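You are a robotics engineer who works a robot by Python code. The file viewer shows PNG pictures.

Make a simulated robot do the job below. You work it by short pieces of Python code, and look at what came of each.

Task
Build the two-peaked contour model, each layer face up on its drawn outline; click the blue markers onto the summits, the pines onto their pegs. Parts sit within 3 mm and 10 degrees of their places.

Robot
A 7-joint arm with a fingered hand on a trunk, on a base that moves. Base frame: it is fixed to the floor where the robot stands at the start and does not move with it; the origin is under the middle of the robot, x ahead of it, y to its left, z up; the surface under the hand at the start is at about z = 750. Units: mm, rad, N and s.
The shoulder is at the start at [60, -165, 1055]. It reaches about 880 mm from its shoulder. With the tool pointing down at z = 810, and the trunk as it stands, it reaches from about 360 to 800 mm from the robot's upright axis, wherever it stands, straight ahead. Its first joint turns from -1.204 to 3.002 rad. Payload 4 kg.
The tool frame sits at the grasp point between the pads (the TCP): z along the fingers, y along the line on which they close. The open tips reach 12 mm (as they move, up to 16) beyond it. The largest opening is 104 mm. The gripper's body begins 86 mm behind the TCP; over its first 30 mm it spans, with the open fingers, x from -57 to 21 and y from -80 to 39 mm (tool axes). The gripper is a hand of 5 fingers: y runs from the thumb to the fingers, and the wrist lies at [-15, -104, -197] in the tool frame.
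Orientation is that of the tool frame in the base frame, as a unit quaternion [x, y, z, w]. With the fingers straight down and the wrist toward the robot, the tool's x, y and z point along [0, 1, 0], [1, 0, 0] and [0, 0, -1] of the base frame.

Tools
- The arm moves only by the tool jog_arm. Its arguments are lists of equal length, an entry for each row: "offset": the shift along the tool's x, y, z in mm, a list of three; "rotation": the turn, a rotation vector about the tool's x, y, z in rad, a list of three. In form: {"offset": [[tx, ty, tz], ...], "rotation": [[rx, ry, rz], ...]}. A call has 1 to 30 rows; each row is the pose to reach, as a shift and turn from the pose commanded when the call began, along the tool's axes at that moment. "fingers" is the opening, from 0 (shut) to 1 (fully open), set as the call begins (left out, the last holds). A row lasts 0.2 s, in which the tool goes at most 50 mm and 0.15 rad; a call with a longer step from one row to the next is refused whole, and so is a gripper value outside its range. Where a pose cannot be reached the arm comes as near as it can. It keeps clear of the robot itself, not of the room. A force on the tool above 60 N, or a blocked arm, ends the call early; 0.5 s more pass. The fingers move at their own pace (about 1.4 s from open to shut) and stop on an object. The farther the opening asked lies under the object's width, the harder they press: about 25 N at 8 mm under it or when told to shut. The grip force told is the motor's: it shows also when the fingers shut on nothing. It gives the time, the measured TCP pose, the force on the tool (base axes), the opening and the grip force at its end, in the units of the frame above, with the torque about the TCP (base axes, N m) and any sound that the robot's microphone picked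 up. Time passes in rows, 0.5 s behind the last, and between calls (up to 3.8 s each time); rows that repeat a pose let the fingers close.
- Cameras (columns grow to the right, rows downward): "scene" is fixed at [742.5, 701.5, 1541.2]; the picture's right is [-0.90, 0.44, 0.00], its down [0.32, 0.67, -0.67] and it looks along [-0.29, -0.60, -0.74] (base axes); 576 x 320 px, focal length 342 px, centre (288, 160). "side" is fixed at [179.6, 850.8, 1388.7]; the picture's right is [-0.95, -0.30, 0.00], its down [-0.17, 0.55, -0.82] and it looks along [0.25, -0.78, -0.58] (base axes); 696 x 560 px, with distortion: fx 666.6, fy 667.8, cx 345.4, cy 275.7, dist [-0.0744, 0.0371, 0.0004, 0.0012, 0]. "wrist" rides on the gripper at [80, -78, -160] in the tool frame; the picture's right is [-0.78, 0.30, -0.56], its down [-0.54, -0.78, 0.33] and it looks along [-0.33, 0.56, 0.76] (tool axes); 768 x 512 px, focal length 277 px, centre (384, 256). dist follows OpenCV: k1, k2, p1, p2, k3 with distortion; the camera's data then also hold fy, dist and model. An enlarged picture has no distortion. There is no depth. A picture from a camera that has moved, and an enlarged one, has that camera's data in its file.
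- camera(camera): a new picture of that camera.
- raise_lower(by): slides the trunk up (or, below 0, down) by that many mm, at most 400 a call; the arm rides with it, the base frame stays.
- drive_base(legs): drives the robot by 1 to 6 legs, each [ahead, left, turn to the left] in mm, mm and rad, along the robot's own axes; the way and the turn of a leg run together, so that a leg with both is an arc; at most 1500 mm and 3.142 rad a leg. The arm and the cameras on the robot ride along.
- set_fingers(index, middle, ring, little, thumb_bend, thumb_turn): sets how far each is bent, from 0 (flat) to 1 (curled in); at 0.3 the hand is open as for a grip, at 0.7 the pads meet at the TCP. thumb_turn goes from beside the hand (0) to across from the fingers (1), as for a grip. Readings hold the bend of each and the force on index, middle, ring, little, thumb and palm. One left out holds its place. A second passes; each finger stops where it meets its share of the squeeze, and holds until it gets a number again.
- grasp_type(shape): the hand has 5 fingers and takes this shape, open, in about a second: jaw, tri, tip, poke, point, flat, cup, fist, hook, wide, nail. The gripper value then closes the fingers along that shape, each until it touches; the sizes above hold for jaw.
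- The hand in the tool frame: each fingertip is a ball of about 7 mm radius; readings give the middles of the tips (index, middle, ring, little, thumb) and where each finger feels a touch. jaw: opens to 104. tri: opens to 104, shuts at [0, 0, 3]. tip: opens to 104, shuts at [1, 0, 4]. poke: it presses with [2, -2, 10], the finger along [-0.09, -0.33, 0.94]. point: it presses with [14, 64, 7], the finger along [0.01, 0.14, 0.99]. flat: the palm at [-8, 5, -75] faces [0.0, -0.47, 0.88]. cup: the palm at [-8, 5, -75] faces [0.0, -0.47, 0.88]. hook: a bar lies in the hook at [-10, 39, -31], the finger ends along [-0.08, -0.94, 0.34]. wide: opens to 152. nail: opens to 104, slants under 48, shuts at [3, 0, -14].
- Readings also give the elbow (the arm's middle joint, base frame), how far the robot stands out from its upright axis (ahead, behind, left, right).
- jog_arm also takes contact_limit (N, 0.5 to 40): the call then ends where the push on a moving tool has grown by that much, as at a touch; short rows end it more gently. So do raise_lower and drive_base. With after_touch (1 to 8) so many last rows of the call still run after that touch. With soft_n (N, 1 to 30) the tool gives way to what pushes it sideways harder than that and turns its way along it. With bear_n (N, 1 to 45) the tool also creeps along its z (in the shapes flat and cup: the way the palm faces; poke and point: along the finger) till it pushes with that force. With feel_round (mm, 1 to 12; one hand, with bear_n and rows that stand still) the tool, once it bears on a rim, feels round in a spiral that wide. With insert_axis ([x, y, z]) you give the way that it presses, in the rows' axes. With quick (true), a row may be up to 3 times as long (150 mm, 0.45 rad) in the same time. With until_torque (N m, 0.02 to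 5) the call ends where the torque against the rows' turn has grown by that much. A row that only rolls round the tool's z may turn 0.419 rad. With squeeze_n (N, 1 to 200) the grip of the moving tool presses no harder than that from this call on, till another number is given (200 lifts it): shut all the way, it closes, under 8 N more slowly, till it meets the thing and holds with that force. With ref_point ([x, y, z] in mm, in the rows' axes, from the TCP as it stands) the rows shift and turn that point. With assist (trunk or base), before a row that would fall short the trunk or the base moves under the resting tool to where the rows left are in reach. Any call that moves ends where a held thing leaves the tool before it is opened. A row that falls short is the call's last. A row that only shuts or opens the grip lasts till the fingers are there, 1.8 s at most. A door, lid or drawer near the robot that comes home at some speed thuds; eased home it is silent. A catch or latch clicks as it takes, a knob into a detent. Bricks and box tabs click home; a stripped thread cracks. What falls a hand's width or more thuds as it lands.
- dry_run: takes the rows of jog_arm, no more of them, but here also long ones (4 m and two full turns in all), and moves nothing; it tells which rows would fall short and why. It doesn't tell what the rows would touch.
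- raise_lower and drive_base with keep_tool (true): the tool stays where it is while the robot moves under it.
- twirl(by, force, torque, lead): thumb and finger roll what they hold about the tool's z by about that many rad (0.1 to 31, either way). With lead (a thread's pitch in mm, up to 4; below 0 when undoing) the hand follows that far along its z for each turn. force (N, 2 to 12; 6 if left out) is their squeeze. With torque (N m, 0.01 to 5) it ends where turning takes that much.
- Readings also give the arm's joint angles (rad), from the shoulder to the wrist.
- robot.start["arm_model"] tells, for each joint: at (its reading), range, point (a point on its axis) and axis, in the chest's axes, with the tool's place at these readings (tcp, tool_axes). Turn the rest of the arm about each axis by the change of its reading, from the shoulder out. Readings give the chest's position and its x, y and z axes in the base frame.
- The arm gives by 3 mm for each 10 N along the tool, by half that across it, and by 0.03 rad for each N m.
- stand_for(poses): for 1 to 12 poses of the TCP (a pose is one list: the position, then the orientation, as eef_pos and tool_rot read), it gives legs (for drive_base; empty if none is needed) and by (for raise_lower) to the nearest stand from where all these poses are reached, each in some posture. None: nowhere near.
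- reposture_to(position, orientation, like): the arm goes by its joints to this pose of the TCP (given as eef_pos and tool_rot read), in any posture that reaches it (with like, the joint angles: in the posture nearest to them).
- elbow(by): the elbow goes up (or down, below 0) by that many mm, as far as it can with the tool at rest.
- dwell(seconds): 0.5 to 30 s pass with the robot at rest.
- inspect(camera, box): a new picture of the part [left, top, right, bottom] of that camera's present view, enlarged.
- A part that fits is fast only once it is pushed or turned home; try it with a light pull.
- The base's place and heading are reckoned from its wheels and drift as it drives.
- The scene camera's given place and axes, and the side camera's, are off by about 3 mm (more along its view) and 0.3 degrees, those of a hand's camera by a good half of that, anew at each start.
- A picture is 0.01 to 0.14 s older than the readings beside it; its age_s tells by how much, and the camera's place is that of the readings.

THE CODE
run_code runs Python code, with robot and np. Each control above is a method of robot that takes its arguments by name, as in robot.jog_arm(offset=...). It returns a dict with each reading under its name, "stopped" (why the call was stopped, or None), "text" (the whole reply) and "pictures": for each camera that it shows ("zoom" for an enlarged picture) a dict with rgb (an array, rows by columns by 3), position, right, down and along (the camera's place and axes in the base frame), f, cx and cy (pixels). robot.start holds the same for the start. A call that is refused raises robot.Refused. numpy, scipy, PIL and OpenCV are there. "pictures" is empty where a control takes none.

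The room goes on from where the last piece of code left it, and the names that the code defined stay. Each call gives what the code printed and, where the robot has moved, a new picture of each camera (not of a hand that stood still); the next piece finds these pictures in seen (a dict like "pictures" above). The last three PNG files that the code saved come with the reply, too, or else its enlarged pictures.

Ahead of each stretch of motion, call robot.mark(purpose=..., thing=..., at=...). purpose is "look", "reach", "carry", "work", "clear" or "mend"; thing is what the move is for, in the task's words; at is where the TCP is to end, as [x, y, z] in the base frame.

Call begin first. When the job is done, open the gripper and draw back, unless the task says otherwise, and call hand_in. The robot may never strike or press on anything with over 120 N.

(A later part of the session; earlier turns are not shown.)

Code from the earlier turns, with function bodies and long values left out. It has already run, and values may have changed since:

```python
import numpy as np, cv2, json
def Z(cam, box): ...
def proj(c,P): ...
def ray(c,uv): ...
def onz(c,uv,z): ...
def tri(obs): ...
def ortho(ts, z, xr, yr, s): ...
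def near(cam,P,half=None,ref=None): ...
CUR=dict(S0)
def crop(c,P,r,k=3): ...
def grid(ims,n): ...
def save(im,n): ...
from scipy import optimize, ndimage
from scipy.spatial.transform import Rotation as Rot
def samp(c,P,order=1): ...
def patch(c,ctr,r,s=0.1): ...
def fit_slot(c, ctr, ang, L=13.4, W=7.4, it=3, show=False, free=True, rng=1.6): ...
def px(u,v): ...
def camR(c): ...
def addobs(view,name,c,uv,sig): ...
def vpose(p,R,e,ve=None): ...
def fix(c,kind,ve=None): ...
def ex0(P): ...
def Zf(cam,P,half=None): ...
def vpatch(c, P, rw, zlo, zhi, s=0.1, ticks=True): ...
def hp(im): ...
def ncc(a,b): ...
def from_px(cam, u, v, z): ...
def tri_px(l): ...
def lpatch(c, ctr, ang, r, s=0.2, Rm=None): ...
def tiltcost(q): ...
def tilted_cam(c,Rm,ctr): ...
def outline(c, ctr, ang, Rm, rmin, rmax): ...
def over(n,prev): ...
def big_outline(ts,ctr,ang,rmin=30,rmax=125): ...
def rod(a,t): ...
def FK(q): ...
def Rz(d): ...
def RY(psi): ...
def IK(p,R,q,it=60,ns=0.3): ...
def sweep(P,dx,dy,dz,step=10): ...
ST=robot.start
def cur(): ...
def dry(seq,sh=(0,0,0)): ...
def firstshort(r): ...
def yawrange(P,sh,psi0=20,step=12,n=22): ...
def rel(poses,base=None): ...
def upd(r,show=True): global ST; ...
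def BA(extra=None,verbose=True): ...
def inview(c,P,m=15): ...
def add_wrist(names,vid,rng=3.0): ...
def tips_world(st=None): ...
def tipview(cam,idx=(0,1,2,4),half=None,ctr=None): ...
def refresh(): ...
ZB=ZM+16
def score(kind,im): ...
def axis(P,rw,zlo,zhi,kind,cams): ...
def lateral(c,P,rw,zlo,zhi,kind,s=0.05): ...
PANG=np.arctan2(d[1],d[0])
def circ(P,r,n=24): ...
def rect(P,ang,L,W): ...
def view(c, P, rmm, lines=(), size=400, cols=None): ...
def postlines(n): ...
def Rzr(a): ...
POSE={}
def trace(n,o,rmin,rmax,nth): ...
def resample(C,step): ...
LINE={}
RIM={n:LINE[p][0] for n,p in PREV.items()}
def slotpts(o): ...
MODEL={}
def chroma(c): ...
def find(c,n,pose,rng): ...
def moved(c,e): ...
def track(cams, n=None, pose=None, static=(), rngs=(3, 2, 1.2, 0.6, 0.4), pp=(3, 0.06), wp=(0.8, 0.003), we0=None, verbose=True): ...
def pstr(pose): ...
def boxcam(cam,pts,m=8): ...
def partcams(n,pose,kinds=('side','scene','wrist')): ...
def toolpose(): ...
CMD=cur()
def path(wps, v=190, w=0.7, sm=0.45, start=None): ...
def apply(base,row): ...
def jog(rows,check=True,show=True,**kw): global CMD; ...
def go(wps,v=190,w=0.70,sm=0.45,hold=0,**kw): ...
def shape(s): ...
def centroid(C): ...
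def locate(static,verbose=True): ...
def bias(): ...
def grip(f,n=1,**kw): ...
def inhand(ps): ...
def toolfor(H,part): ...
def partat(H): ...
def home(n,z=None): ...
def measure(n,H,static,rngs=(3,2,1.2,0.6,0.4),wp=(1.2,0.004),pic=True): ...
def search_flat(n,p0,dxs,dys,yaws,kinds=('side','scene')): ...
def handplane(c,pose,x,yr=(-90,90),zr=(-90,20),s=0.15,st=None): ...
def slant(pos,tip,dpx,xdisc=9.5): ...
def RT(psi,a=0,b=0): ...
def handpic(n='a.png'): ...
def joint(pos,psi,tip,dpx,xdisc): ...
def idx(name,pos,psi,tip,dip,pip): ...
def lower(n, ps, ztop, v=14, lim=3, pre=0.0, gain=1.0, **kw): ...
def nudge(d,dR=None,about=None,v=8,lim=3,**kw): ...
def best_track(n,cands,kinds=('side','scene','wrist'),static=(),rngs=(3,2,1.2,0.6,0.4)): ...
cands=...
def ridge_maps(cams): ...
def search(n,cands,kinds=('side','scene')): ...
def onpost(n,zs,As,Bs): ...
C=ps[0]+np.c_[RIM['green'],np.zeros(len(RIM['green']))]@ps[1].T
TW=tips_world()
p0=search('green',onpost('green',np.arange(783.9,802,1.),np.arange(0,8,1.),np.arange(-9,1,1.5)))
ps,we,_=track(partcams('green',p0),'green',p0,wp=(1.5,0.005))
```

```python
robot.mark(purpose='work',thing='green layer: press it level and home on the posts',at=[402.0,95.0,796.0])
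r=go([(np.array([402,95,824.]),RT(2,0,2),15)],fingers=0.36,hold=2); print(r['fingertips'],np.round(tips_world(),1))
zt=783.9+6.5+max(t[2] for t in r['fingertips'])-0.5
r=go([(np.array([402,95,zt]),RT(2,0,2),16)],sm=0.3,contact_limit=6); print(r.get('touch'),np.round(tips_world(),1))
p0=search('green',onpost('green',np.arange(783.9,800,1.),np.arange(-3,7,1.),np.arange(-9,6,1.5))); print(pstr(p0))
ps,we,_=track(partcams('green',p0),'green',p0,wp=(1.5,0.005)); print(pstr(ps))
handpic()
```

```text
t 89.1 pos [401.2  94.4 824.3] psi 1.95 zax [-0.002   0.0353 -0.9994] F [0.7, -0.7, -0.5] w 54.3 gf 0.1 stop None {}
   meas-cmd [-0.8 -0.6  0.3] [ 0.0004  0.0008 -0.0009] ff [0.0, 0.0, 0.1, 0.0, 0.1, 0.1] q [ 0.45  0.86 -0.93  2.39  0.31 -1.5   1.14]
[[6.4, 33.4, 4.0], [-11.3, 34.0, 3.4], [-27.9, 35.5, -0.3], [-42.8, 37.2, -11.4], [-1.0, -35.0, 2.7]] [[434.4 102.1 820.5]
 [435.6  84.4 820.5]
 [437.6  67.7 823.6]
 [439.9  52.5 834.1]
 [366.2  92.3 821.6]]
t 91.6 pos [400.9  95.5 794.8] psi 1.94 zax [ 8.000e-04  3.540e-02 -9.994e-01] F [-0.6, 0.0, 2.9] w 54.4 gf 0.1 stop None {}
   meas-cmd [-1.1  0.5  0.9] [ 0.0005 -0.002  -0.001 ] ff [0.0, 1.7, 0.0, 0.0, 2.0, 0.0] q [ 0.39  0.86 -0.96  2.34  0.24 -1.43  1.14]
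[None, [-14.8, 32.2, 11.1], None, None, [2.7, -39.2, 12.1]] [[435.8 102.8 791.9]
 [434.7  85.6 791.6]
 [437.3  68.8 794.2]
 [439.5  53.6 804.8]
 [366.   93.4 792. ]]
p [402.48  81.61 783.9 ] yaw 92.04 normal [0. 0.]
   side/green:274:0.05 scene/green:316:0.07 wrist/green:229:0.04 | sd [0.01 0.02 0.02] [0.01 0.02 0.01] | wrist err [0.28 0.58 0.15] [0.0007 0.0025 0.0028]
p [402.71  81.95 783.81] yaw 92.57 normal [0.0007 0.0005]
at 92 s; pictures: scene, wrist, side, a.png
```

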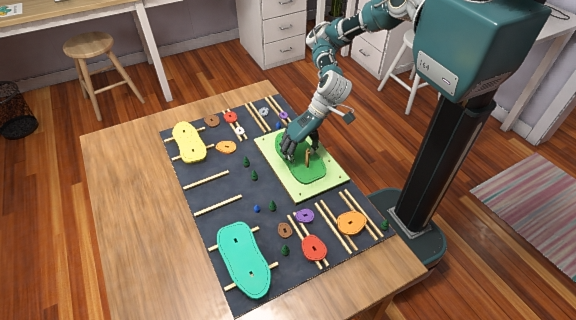

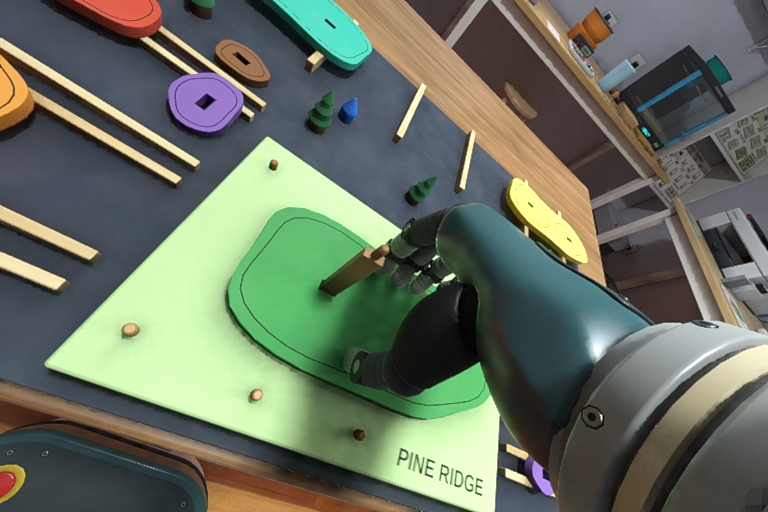

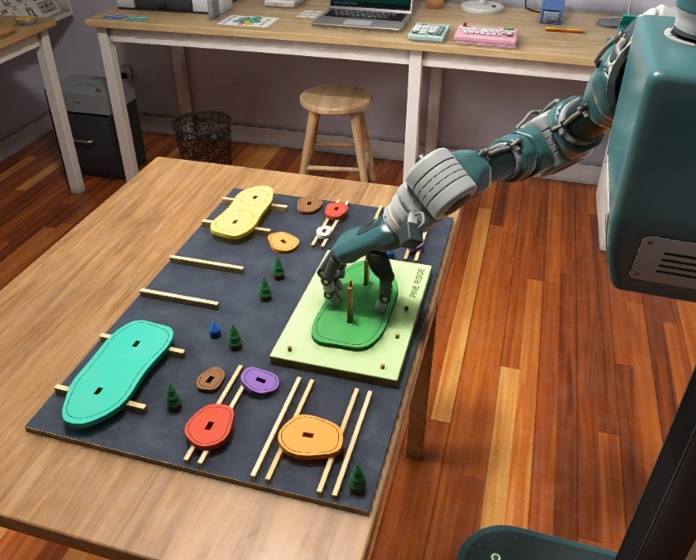

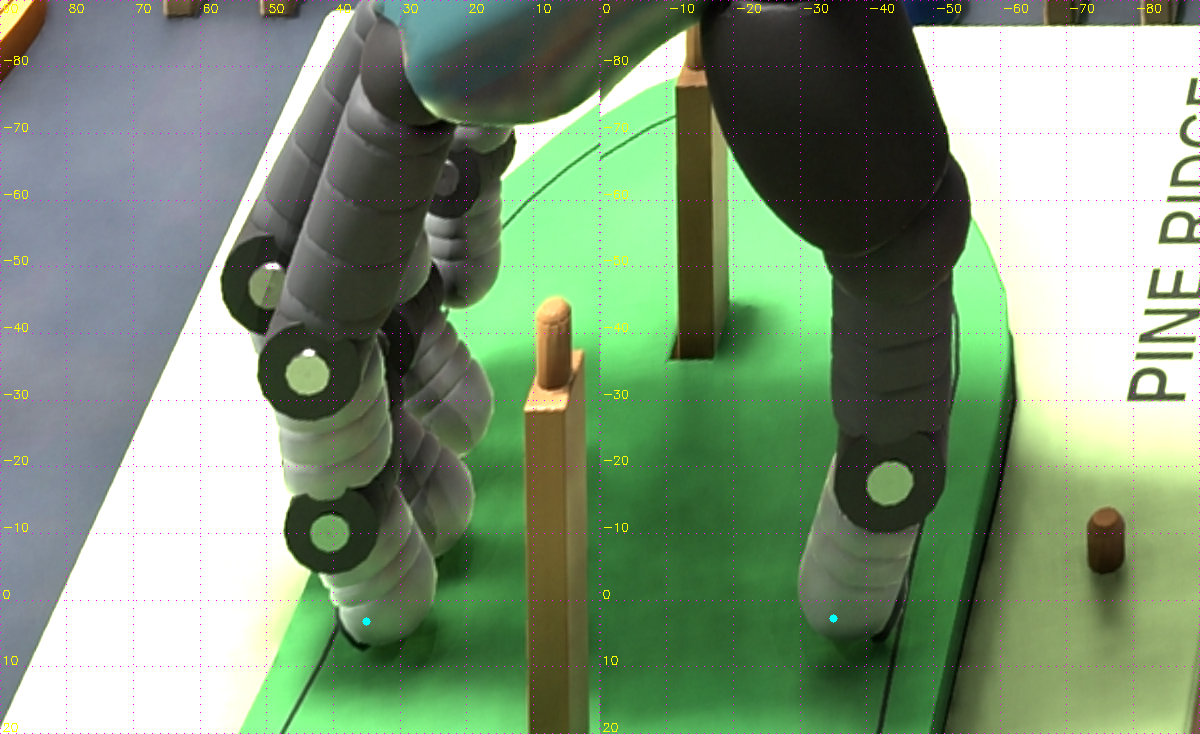

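```python
POSE['green']=ps
n='teal'; p,R=POSE[n]; Rg=RT(2.1,-0.7,4)
Cw=p+R@np.array([1.1,1.75,0]); Cw[2]=775.0
tcp=Cw-Rg@np.array([-3,-0.4,3.7]); print(tcp)
robot.mark(purpose='reach',thing='teal layer (second)',at=tcp.round(1).tolist())
r=go([(CMD[0]+[0,0,30],CMD[1],90),(np.array([440,100,872.]),Rg),(np.r_[tcp[:2]-[25,20],850],Rg),(tcp+[0,0,32],Rg),(tcp+[0.4,0,0.3],Rg,50)],fingers=0.68,hold=0); print(r['fingertips'],np.round(tips_world(),1))
we=locate(['teal'])
```

```text
[673.35618452 316.77748608 778.90485213]
t 95.8 pos [672.9 316.4 779.1] psi 2.49 zax [ 0.0113  0.0667 -0.9977] F [-0.3, 0.2, 0.5] w 104.0 gf 0.0 stop None {}
   meas-cmd [-0.86 -0.38 -0.1 ] [-0.0035 -0.0021  0.0067] ff [0.1, 0.1, 0.0, 0.1, 0.0, 0.0] q [ 0.94 -0.02 -1.03  1.02  0.29 -1.13  0.91]
[[7.0, 57.9, 2.7], [-10.9, 59.8, 5.2], [-26.7, 59.5, 1.8], [-42.8, 56.8, -19.3], [0.0, -59.0, 2.3]] [[730.5 326.1 777.7]
 [733.2 308.5 774. ]
 [733.5 292.5 776.4]
 [731.3 274.9 796.3]
 [614.  314.  776. ]]
   wrist/teal:272:0.03 | sd [3. 3. 3.] [3.44 3.44 3.44] | wrist err [-1.08 -0.58  0.76] [0.0031 0.0006 0.0006]
   TCP error by wrist camera [-1.13 -0.02  0.51]
at 96 s; pictures: scene, wrist, side, 828_zoom.png, 829_zoom.png
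```

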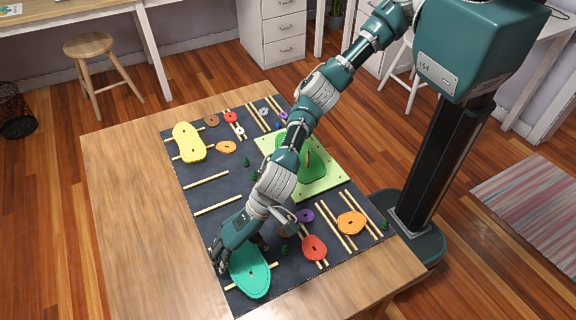

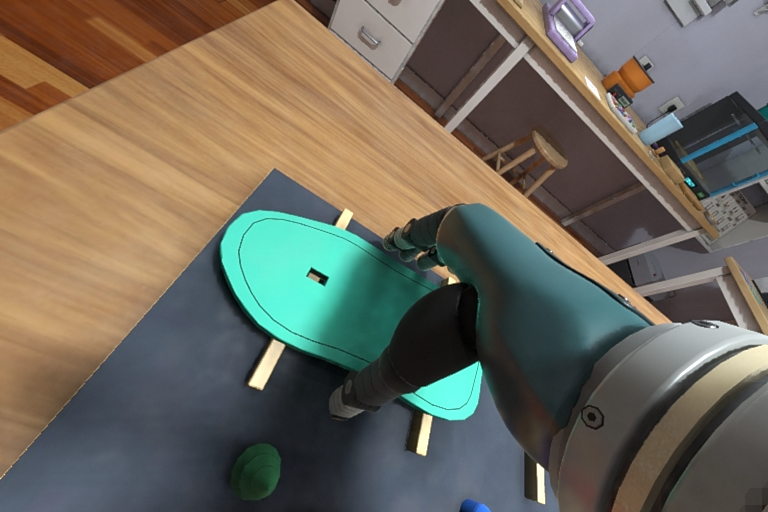

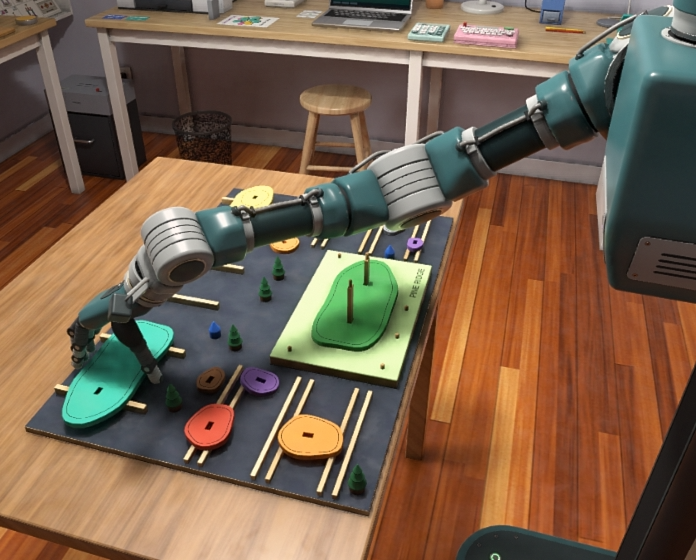

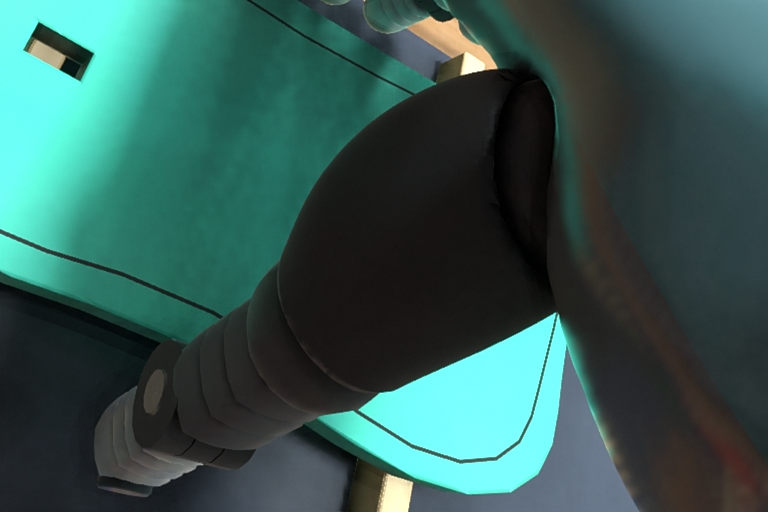

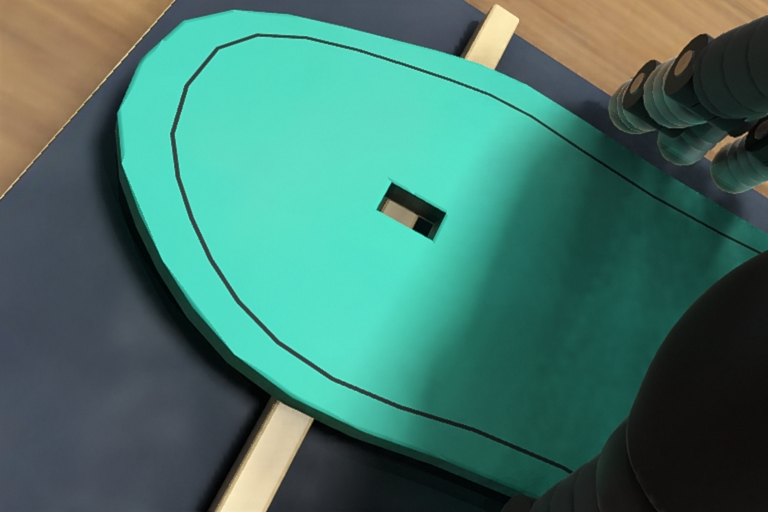

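```python
def fw(width,over): return 0.58+(width+13.5-over-102.4)/149.5   # gripper value in the shape wide
o=CMD[1].T@np.array([1.0,0,-0.9])
r=jog([np.r_[o,0,0,0]]*4,check=False,fingers=round(fw(84.5,6.5),3)); print(r['fingertips'],r.get('touch'),r.get('mean force'),np.round(tips_world()[:,2],1))
ps,we,_=track(partcams(n,POSE[n]),n,POSE[n],wp=(1.5,0.005)); print(pstr(ps),'\n',pstr(POSE[n]))
handpic()
```

```text
t 97.0 pos [673.9 316.7 777.5] psi 2.49 zax [ 0.0113  0.0667 -0.9977] F [0.2, 0.3, 0.0] w 89.5 gf 24.9 stop None {}
   meas-cmd [-0.86 -0.08 -0.8 ] [-0.0035 -0.0021  0.0067] ff [12.7, 3.9, 3.7, 0.1, 20.1, 0.0] q [ 0.94 -0.03 -1.03  1.01  0.29 -1.13  0.91]
[[6.0, 48.7, 5.0], [-11.2, 49.3, 4.2], [-28.0, 49.4, 0.7], [-42.6, 49.1, -14.7], [1.4, -44.5, 3.8]] [[6.3, 44.8, 2.1], [-11.5, 44.5, 4.0], [-27.6, 44.3, 0.2], None, [1.0, -39.9, 2.2]] [0.04, -0.04, -0.06] [773.6 773.3 775.6 790.  773.2]
   side/teal:281:0.03 scene/teal:151:0.08 wrist/teal:246:0.03 | sd [0.02 0.02 0.02] [0.01 0.02 0.01] | wrist err [ 0.05 -0.    0.46] [0.0032 0.004  0.0011]
p [673.56 315.44 779.79] yaw -89.18 normal [0.0037 0.0001] 
 p [671.32 315.07 779.83] yaw -87.92 normal [0. 0.]
at 97 s; pictures: scene, wrist, side, a.png
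```

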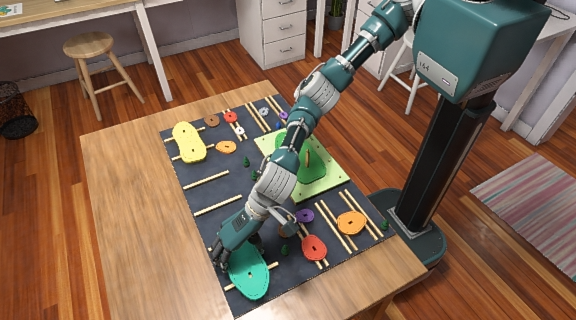

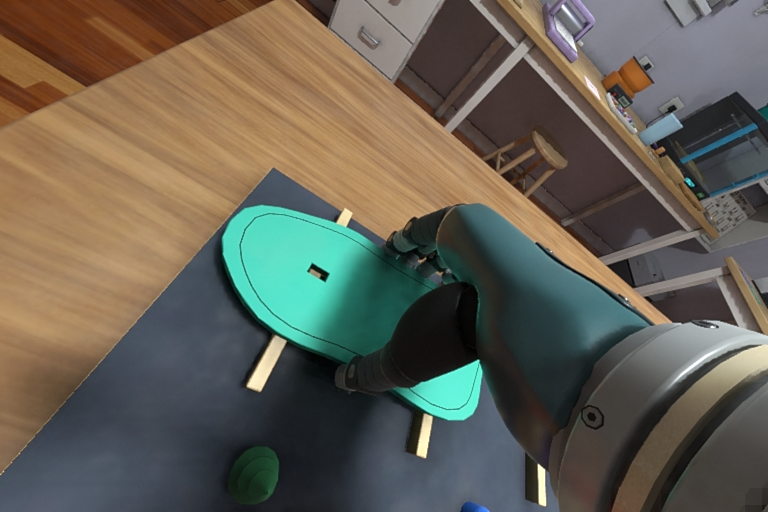

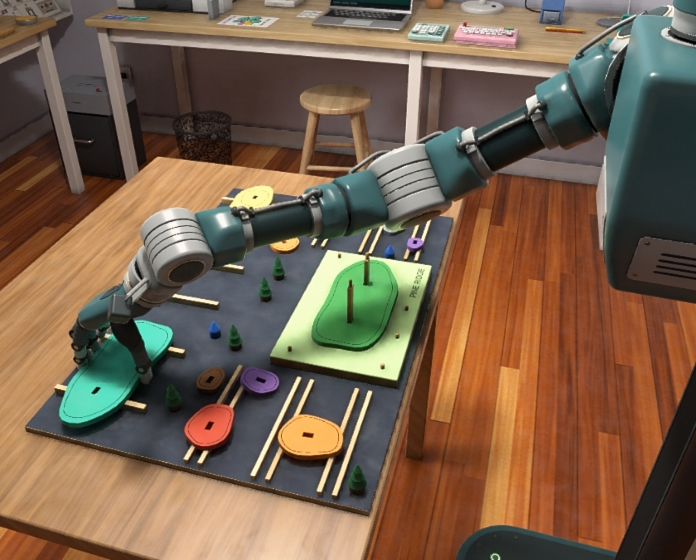

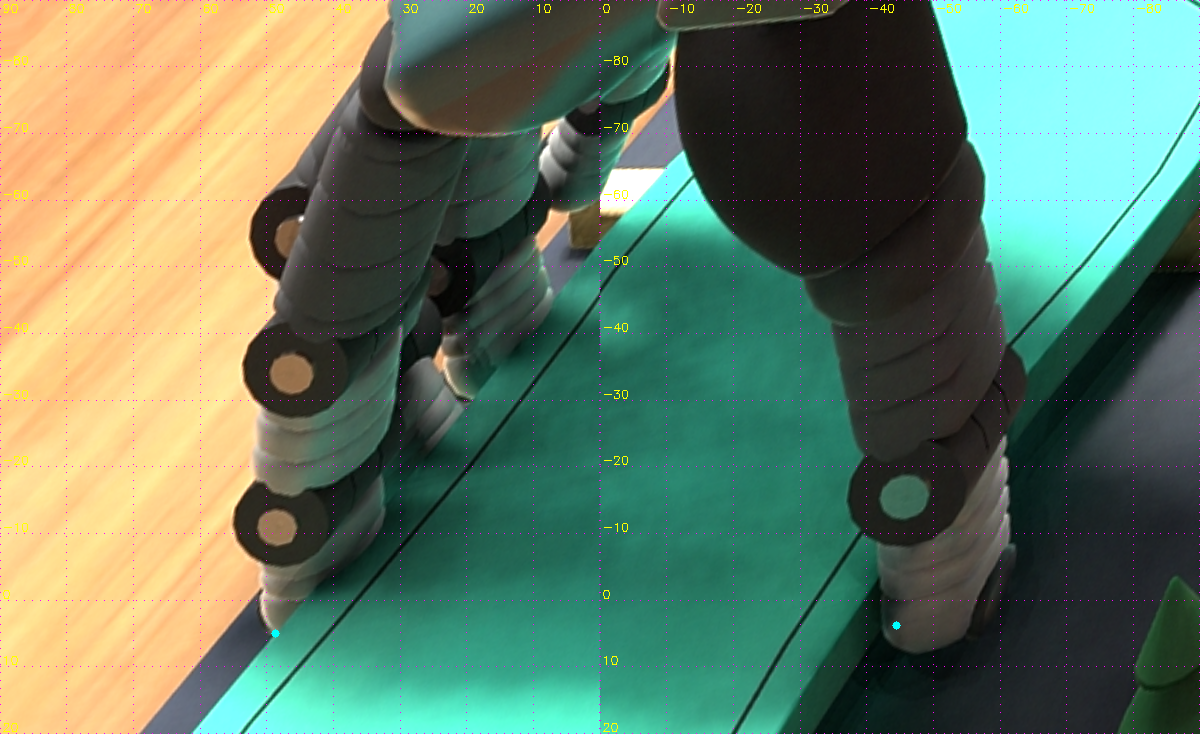

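```python
H=inhand(ps); hp_=home(n,ZB+80+8+5)
robot.mark(purpose='carry',thing='teal layer onto its outline on the green layer',at=toolfor(H,home(n))[0].round(1).tolist())
y0=np.degrees(np.arctan2(ps[1][1,0],ps[1][0,0])); y1=np.degrees(PANG)
def via(H,P,yaw): return toolfor(H,(np.array(P,float),Rz(yaw)))
r=go([(CMD[0]+[0,0,14],CMD[1],30),(*via(H,[655,303,850],y0+16),90)],sm=0.4); print(r['fingertips'],r.get('touch'))
if not r['stopped']:
    wps=[via(H,[590,245,882],y0+55),via(H,[490,160,882],y0+115),via(H,np.r_[hp_[0][:2],880],y1)]
    r=go(wps+[(*toolfor(H,hp_),35)],sm=0.6,w=0.68); print(r['fingertips'],r.get('touch'))
    if not r['stopped']: ps=measure(n,H,['orS','white','redS'],rngs=(4,3,2,1.2,0.6,0.4))
```

```text
t 99.0 pos [654.9 304.4 847.5] psi 17.88 zax [-0.0038  0.0695 -0.9976] F [0.1, 0.0, -1.3] w 89.2 gf 24.8 stop None {}
   meas-cmd [-0.89 -0.21 -1.02] [-0.0017 -0.0025 -0.0039] ff [11.7, 3.8, 4.2, 0.1, 19.8, 0.1] q [ 1.    0.12 -1.    1.26  0.54 -1.2   0.63]
[[6.3, 48.2, 4.7], [-11.2, 49.3, 4.2], [-26.7, 49.0, 0.4], [-42.6, 49.1, -14.7], [-0.4, -46.4, 5.4]] [[6.2, 43.7, 1.8], [-10.8, 44.5, 4.4], [-27.5, 45.0, 0.0], None, [-0.8, -40.4, 0.9]]
t 104.7 pos [400.8  81.1 865.9] psi -176.79 zax [-0.0107 -0.0724 -0.9973] F [-0.3, 0.1, -0.9] w 89.1 gf 25.4 stop None {}
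   meas-cmd [-0.51  0.85 -1.51] [-0.002  -0.0013 -0.0018] ff [11.7, 3.8, 3.7, 0.0, 19.3, 0.0] q [ 1.39  0.63 -1.64  1.71  1.94 -1.81 -2.05]
[[6.3, 48.2, 4.7], [-10.8, 49.0, 5.5], [-26.7, 49.0, 0.4], [-42.6, 49.1, -14.7], [-0.1, -46.4, 5.0]] [[6.2, 44.1, 1.6], [-10.8, 43.4, 4.4], [-26.6, 44.7, 0.1], None, [-0.5, -41.1, 0.6]]
   side/teal:279:0.09 scene/teal:276:0.08 wrist/teal:290:0.04 | sd [0.01 0.03 0.02] [0.02 0.04 0.01] | wrist err [-4.62  4.84  0.16] [-0.005   0.0004  0.0003]
teal p [399.    84.86 869.36] yaw 92.24 normal [-0.006   0.0235] | off xy (low) [-3.44  3.06] rot deg [-1.35 -0.34  0.2 ] | vs predicted [-3.48  3.25  0.47]
at 105 s; pictures: scene, wrist, side, a.png
```

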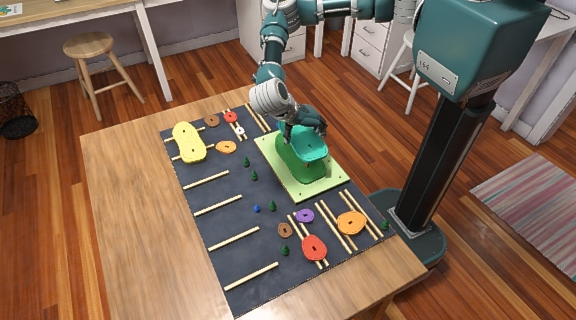

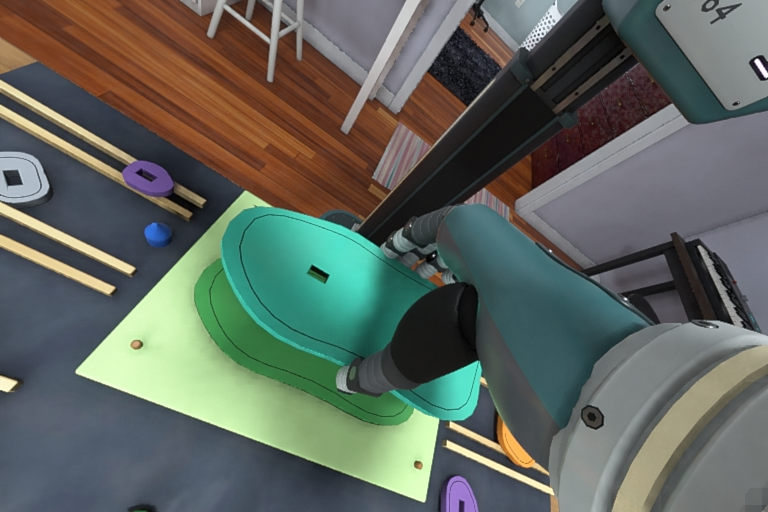

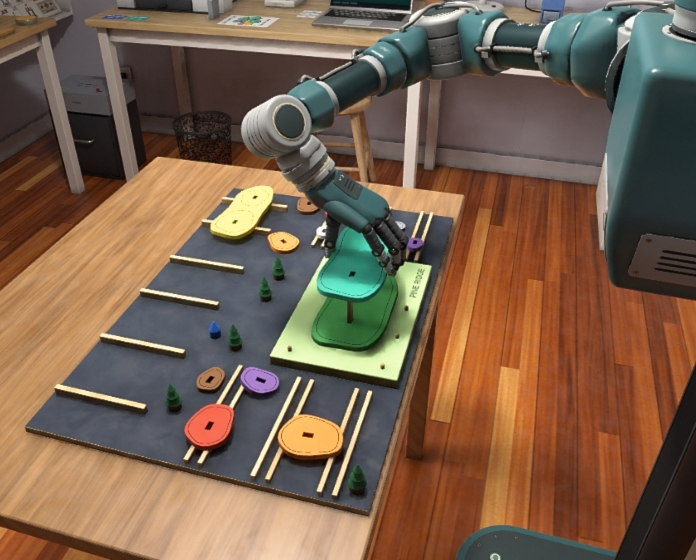

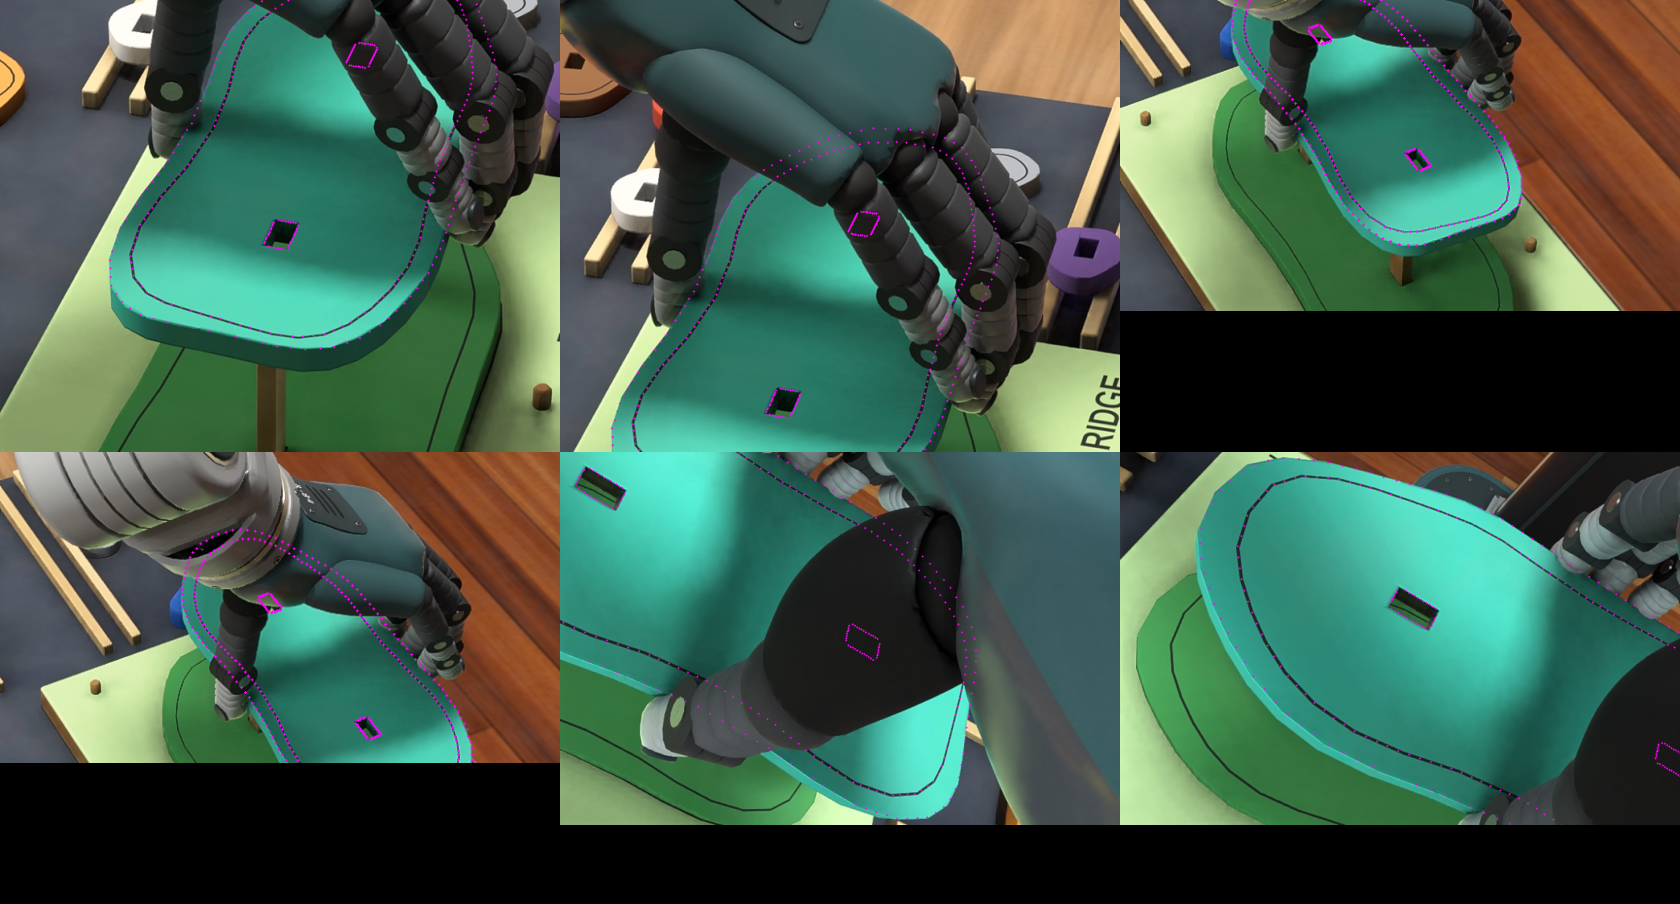

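```python
def err(n,ps):
    hp_=home(n); low=ps[0]-8*ps[1][:,2]; return (low-hp_[0])[:2],np.degrees(Rot.from_matrix(ps[1]@hp_[1].T).as_rotvec())
REF=['gray','puS','puL']
H=lower(n,ps,ZB+80+8+2.0,v=10)
ps=measure(n,H,REF,rngs=(2,1.2,0.6,0.4),wp=(4,0.005),pic=False)
e,a=err(n,ps)
if np.abs(e).max()<1.3:
    H=lower(n,ps,854.2,pre=1.5,v=12)
    ps=measure(n,H,REF,rngs=(2,1.2,0.6,0.4),wp=(4,0.005))
```

```text
t 106.0 pos [403.4  77.4 862.8] psi -176.87 zax [-0.0227 -0.0473 -0.9986] F [0.1, -0.4, -1.3] w 88.7 gf 25.3 stop None {}
   meas-cmd [-1.37  0.36 -1.01] [-0.0003  0.0048 -0.0003] ff [11.7, 3.6, 3.7, 0.0, 19.0, 0.1] q [ 1.38  0.64 -1.63  1.69  1.94 -1.81 -2.09]
    [[6.1, 43.9, 1.9], [-11.4, 43.5, 3.8], [-27.7, 44.0, 0.6], None, [1.3, -40.8, 0.8]]
   side/teal:303:0.10 scene/teal:276:0.12 wrist/teal:291:0.05 wrist/gray:119:0.17 wrist/puS:104:0.14 wrist/puL:114:0.07 | sd [0.01 0.02 0.02] [0.01 0.02 0.01] | wrist err [-3.76  4.45  0.21] [ 0.0003 -0.0018 -0.0006]
teal p [401.92  80.78 865.59] yaw 92.08 normal [ 0.0024 -0.0038] | off xy (low) [-0.58 -0.81] rot deg [0.22 0.14 0.04] | vs predicted [-0.56 -0.84 -0.29]
t 107.8 pos [404.8  77.8 851.1] psi -176.7 zax [-0.0155 -0.0514 -0.9986] F [0.1, -0.3, -0.3] w 88.7 gf 25.1 stop None {}
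   meas-cmd [-0.53 -0.07 -1.34] [-0.0006  0.0001  0.0035] ff [12.3, 3.9, 3.9, 0.0, 19.6, 0.0] q [ 1.36  0.63 -1.64  1.68  1.92 -1.8  -2.1 ]
    [[6.1, 44.1, 1.7], [-12.1, 43.1, 4.6], [-27.8, 44.1, 0.0], None, [-0.8, -40.6, 0.8]]
   side/teal:294:0.08 scene/teal:287:0.08 wrist/teal:23:0.08 wrist/gray:11:0.07 wrist/puS:2:0.03 wrist/puL:15:0.20 | sd [0.01 0.03 0.02] [0.02 0.04 0.01] | wrist err [ 9.07  5.24 -0.59] [-0.0085  0.0363  0.0136]
teal p [403.43  81.57 854.42] yaw 92.08 normal [-0.0008 -0.0081] | off xy (low) [0.95 0.02] rot deg [ 0.46 -0.05  0.04] | vs predicted [ 0.95 -0.05  0.22]
at 108 s; pictures: scene, wrist, side, a.png
```

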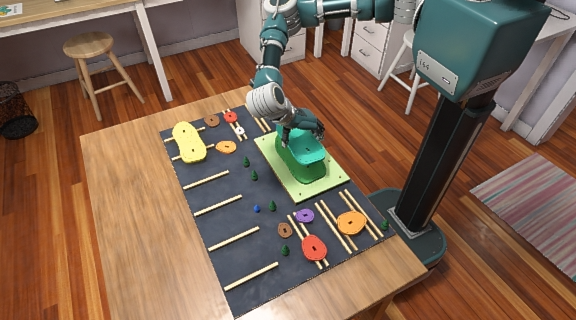

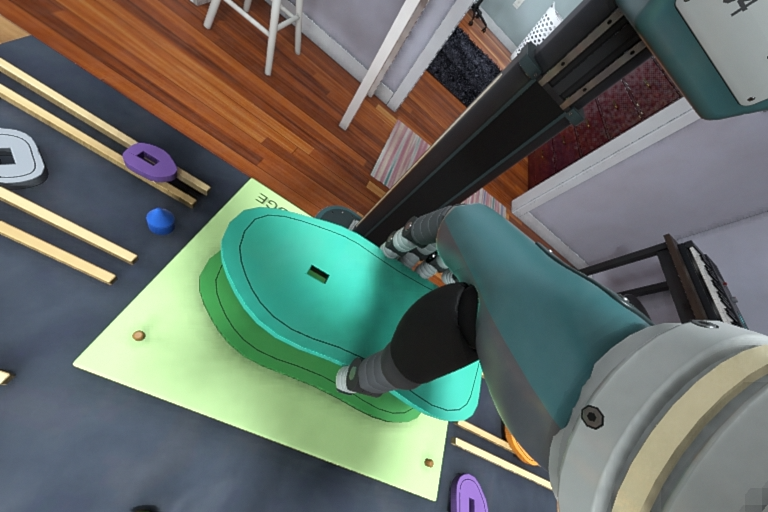

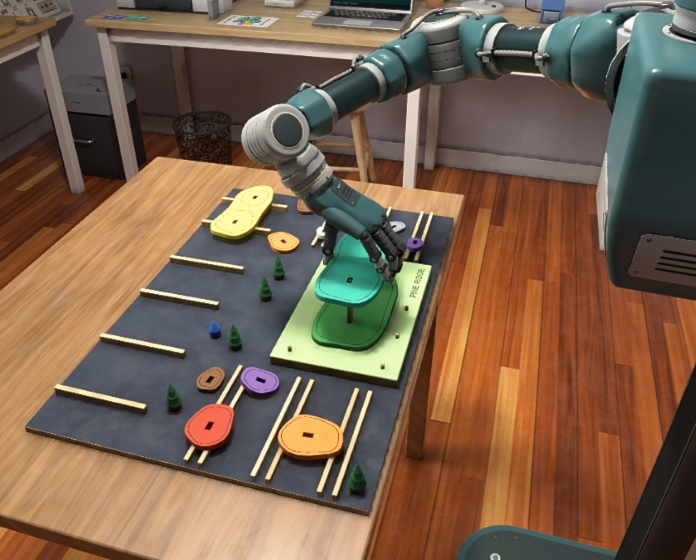

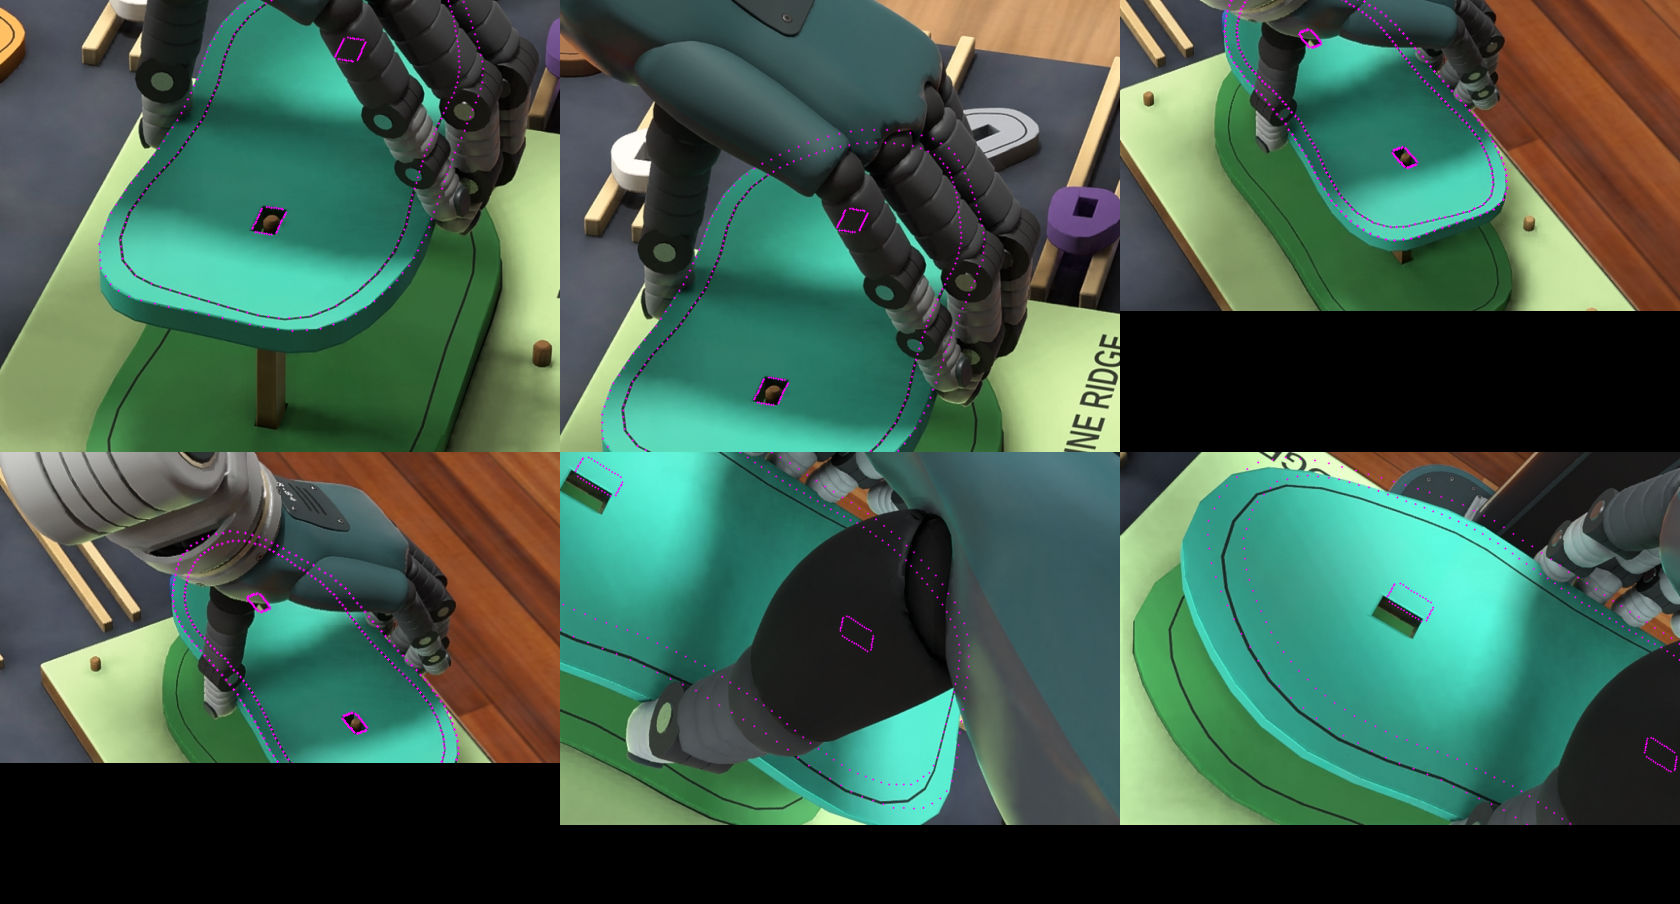

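```python
WE=np.array([-3.8,4.4,0.2,0,-0.001,0]); KLOG=[]
def klog(we):
    c=CUR['wrist']; KLOG.append(dict(p=c['position'].copy(),R=camR(c),we=we.copy(),eef=np.array(ST['eef_pos']),Rt=cur()[1],q=np.array(ST['joint angles'])))
def measure(n,H,static=(),rngs=(2,1.2,0.6,0.4),wp=(3,0.005),pic=True,kinds=('side','scene','wrist')):
    global WE,LASTST
    refresh(); p0=partat(H); cams=partcams(n,p0,kinds); nc=len(cams)
    for s_ in static: cams+=partcams(s_,POSE[s_],['wrist'])
    ps,we,st=track(cams,n,p0,static,rngs=rngs,wp=wp,we0=WE); LASTST=st
    if len(st.get(('wrist',n),[]))>60: WE=we; klog(we)
    e,a=err(n,ps)
    print(n,pstr(ps),'| off',np.round(e,2),'rot deg',np.round(a,2),'| vs predicted',np.round(ps[0]-p0[0],2))
    if pic:
        ims=[]
        for kind,c in cams[:nc]:
            cc=moved(c,we) if kind=='wrist' else c; im=cc['rgb'].copy()
            for q in proj(cc,ps[0]+MODEL[n]['P']@ps[1].T):
                if np.abs(q).max()<5000: cv2.circle(im,(int(q[0]),int(q[1])),1,(255,0,255),-1)
            ims.append(cv2.resize(im,(560,int(560*im.shape[0]/im.shape[1])),interpolation=cv2.INTER_AREA))
        save(grid(ims[:6],3),'a.png')
    return ps
ps=measure(n,H,REF,pic=False); e,a=err(n,ps)
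H=inhand(ps); nudge([-e[0]*0.85,-e[1]*0.85,-0.6],v=4)
ps=measure(n,H,REF,pic=False); e,a=err(n,ps)
if np.abs(e).max()<0.38:
    H=inhand(ps); p0=CMD[0].copy(); d=-0.6*np.r_[e,0]
    r=go([(p0+d+[0,0,-1],CMD[1],5),(p0+d+[0,0,-24],CMD[1],14)],sm=0.3,contact_limit=4); print(r.get('touch'))
    ps=measure(n,H,REF,rngs=(3,2,1.2,0.6,0.4))
```

```text
side/teal:303:0.09 scene/teal:290:0.07 wrist/teal:273:0.05 wrist/gray:102:0.15 wrist/puS:106:0.14 wrist/puL:114:0.08 | sd [0.01 0.02 0.02] [0.01 0.03 0.01] | wrist err [-3.6   3.67  0.99] [ 0.0001  0.001  -0.0006]
teal p [403.46  81.6  854.36] yaw 92.09 normal [-0.0026 -0.0105] | off [1.   0.07] rot deg [ 0.6  -0.15  0.05] | vs predicted [ 0.97 -0.02  0.16]
t 108.6 pos [404.8  77.4 850.6] psi -176.7 zax [-0.0155 -0.0514 -0.9986] F [0.4, 0.8, -0.4] w 88.7 gf 25.6 stop None {}
   meas-cmd [ 0.32 -0.42 -1.24] [-0.0006  0.0001  0.0035] ff [12.2, 3.9, 4.2, 0.0, 20.1, 0.0] q [ 1.36  0.63 -1.64  1.68  1.91 -1.79 -2.1 ]
    [[6.1, 44.2, 2.0], [-10.9, 43.7, 3.7], [-26.9, 44.4, 0.1], None, [-0.3, -40.5, 1.4]]
   side/teal:298:0.10 scene/teal:285:0.07 wrist/teal:304:0.05 wrist/gray:95:0.17 wrist/puS:108:0.12 wrist/puL:110:0.07 | sd [0.01 0.02 0.02] [0.01 0.03 0.01] | wrist err [-4.47  3.03 -0.59] [ 0.0001 -0.0005 -0.0018]
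teal p [402.56  82.01 853.35] yaw 92.55 normal [-0.0019 -0.0017] | off [0.09 0.41] rot deg [ 0.1  -0.11  0.51] | vs predicted [-0.05  0.47 -0.41]
at 109 s; pictures: scene, wrist, side, 902_zoom.png, 903_zoom.png, 904_zoom.png
```

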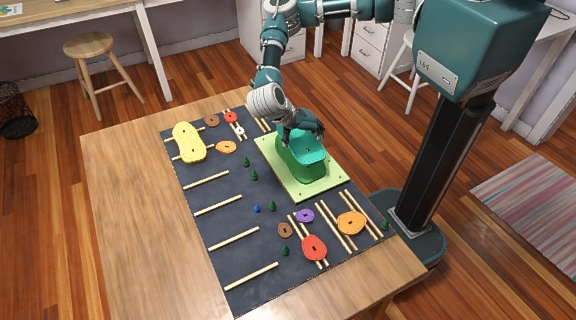

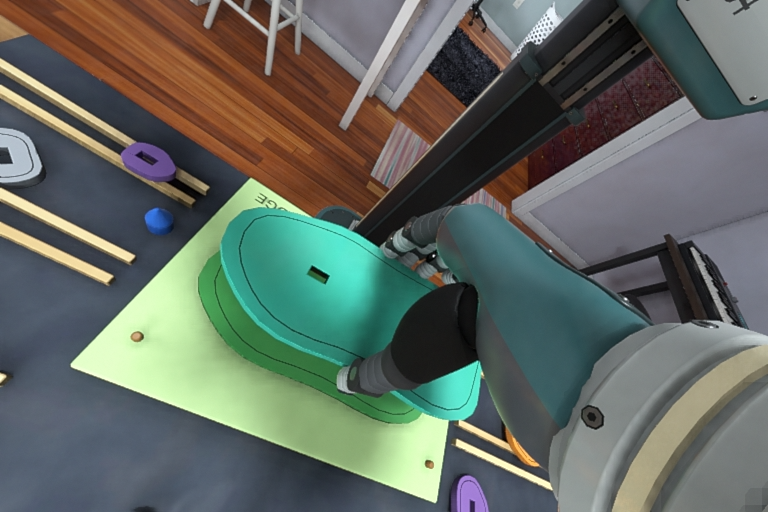

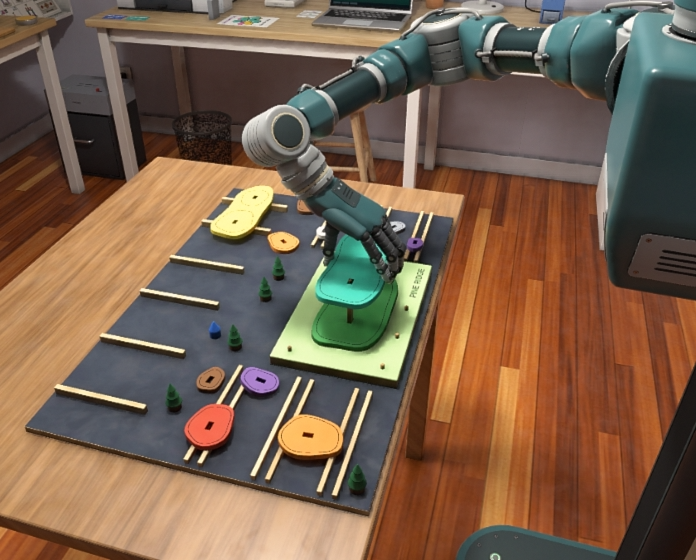

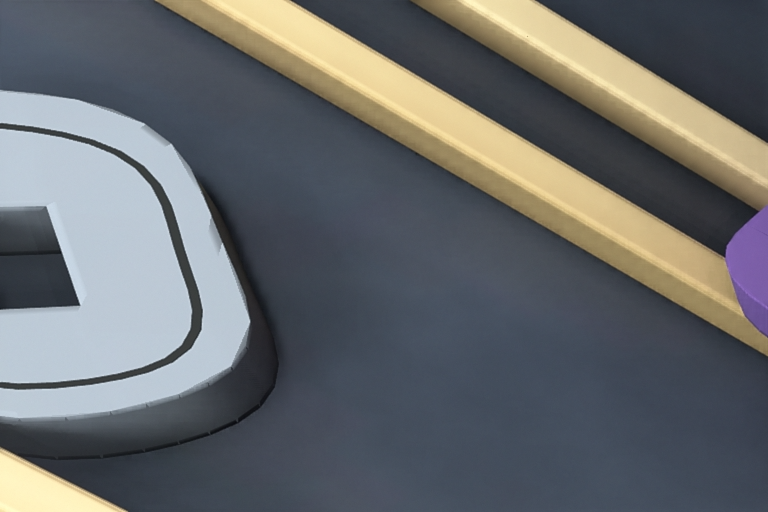

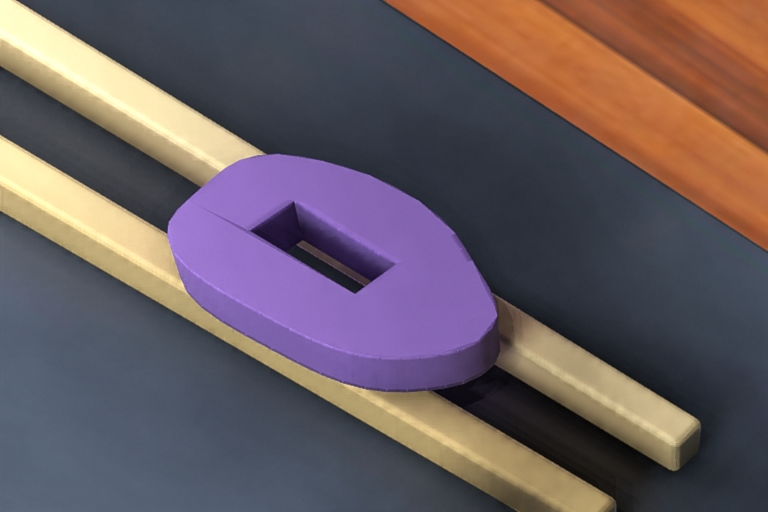

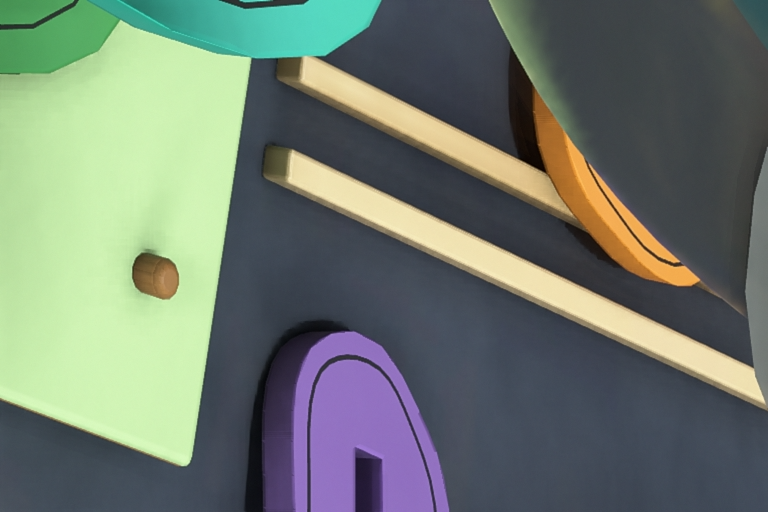

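```python
def down(n,ps,dz,g=0.8,v=12,lim=3.5,first=0.3):
    H=inhand(ps); e,a=err(n,ps); low=ps[0]-8*ps[1][:,2]
    Q=Rot.from_rotvec(-g*np.radians(a)).as_matrix(); p=low+Q@(CMD[0]-low)-g*np.r_[e,0]; R=Q@CMD[1]
    r=go([(p-[0,0,first],R,2.5),(p-[0,0,dz],R,v)],w=0.05,sm=0.3,contact_limit=lim); print('   ',r.get('touch')); return H
H=down(n,ps,9)
ps=measure(n,H,REF,rngs=(3,2,1.2,0.6,0.4))
```

```text
t 110.2 pos [403.6  78.1 842.7] psi -177.35 zax [-0.0158 -0.0485 -0.9987] F [-0.2, 0.4, -1.0] w 88.6 gf 25.0 stop None {}
   meas-cmd [-0.79  0.61 -0.14] [ 0.0035 -0.0017 -0.0006] ff [12.0, 3.9, 3.6, 0.0, 19.2, 0.0] q [ 1.34  0.63 -1.64  1.67  1.9  -1.78 -2.1 ]
    [[6.2, 43.7, 2.1], [-11.7, 43.4, 3.2], [-27.6, 43.4, 0.2], None, [-0.6, -41.3, 1.2]]
   side/teal:276:0.09 scene/teal:260:0.07 wrist/teal:308:0.05 wrist/gray:65:0.21 wrist/puS:112:0.13 wrist/puL:105:0.07 | sd [0.01 0.02 0.02] [0.01 0.02 0.01] | wrist err [-3.9   4.26  0.55] [-0.002  -0.0016  0.0002]
teal p [402.46  81.58 844.82] yaw 91.74 normal [-0.002  -0.0022] | off [-0.   -0.02] rot deg [ 0.13 -0.12 -0.3 ] | vs predicted [-0.03 -0.12  0.48]
at 110 s; pictures: scene, wrist, side, a.png
```

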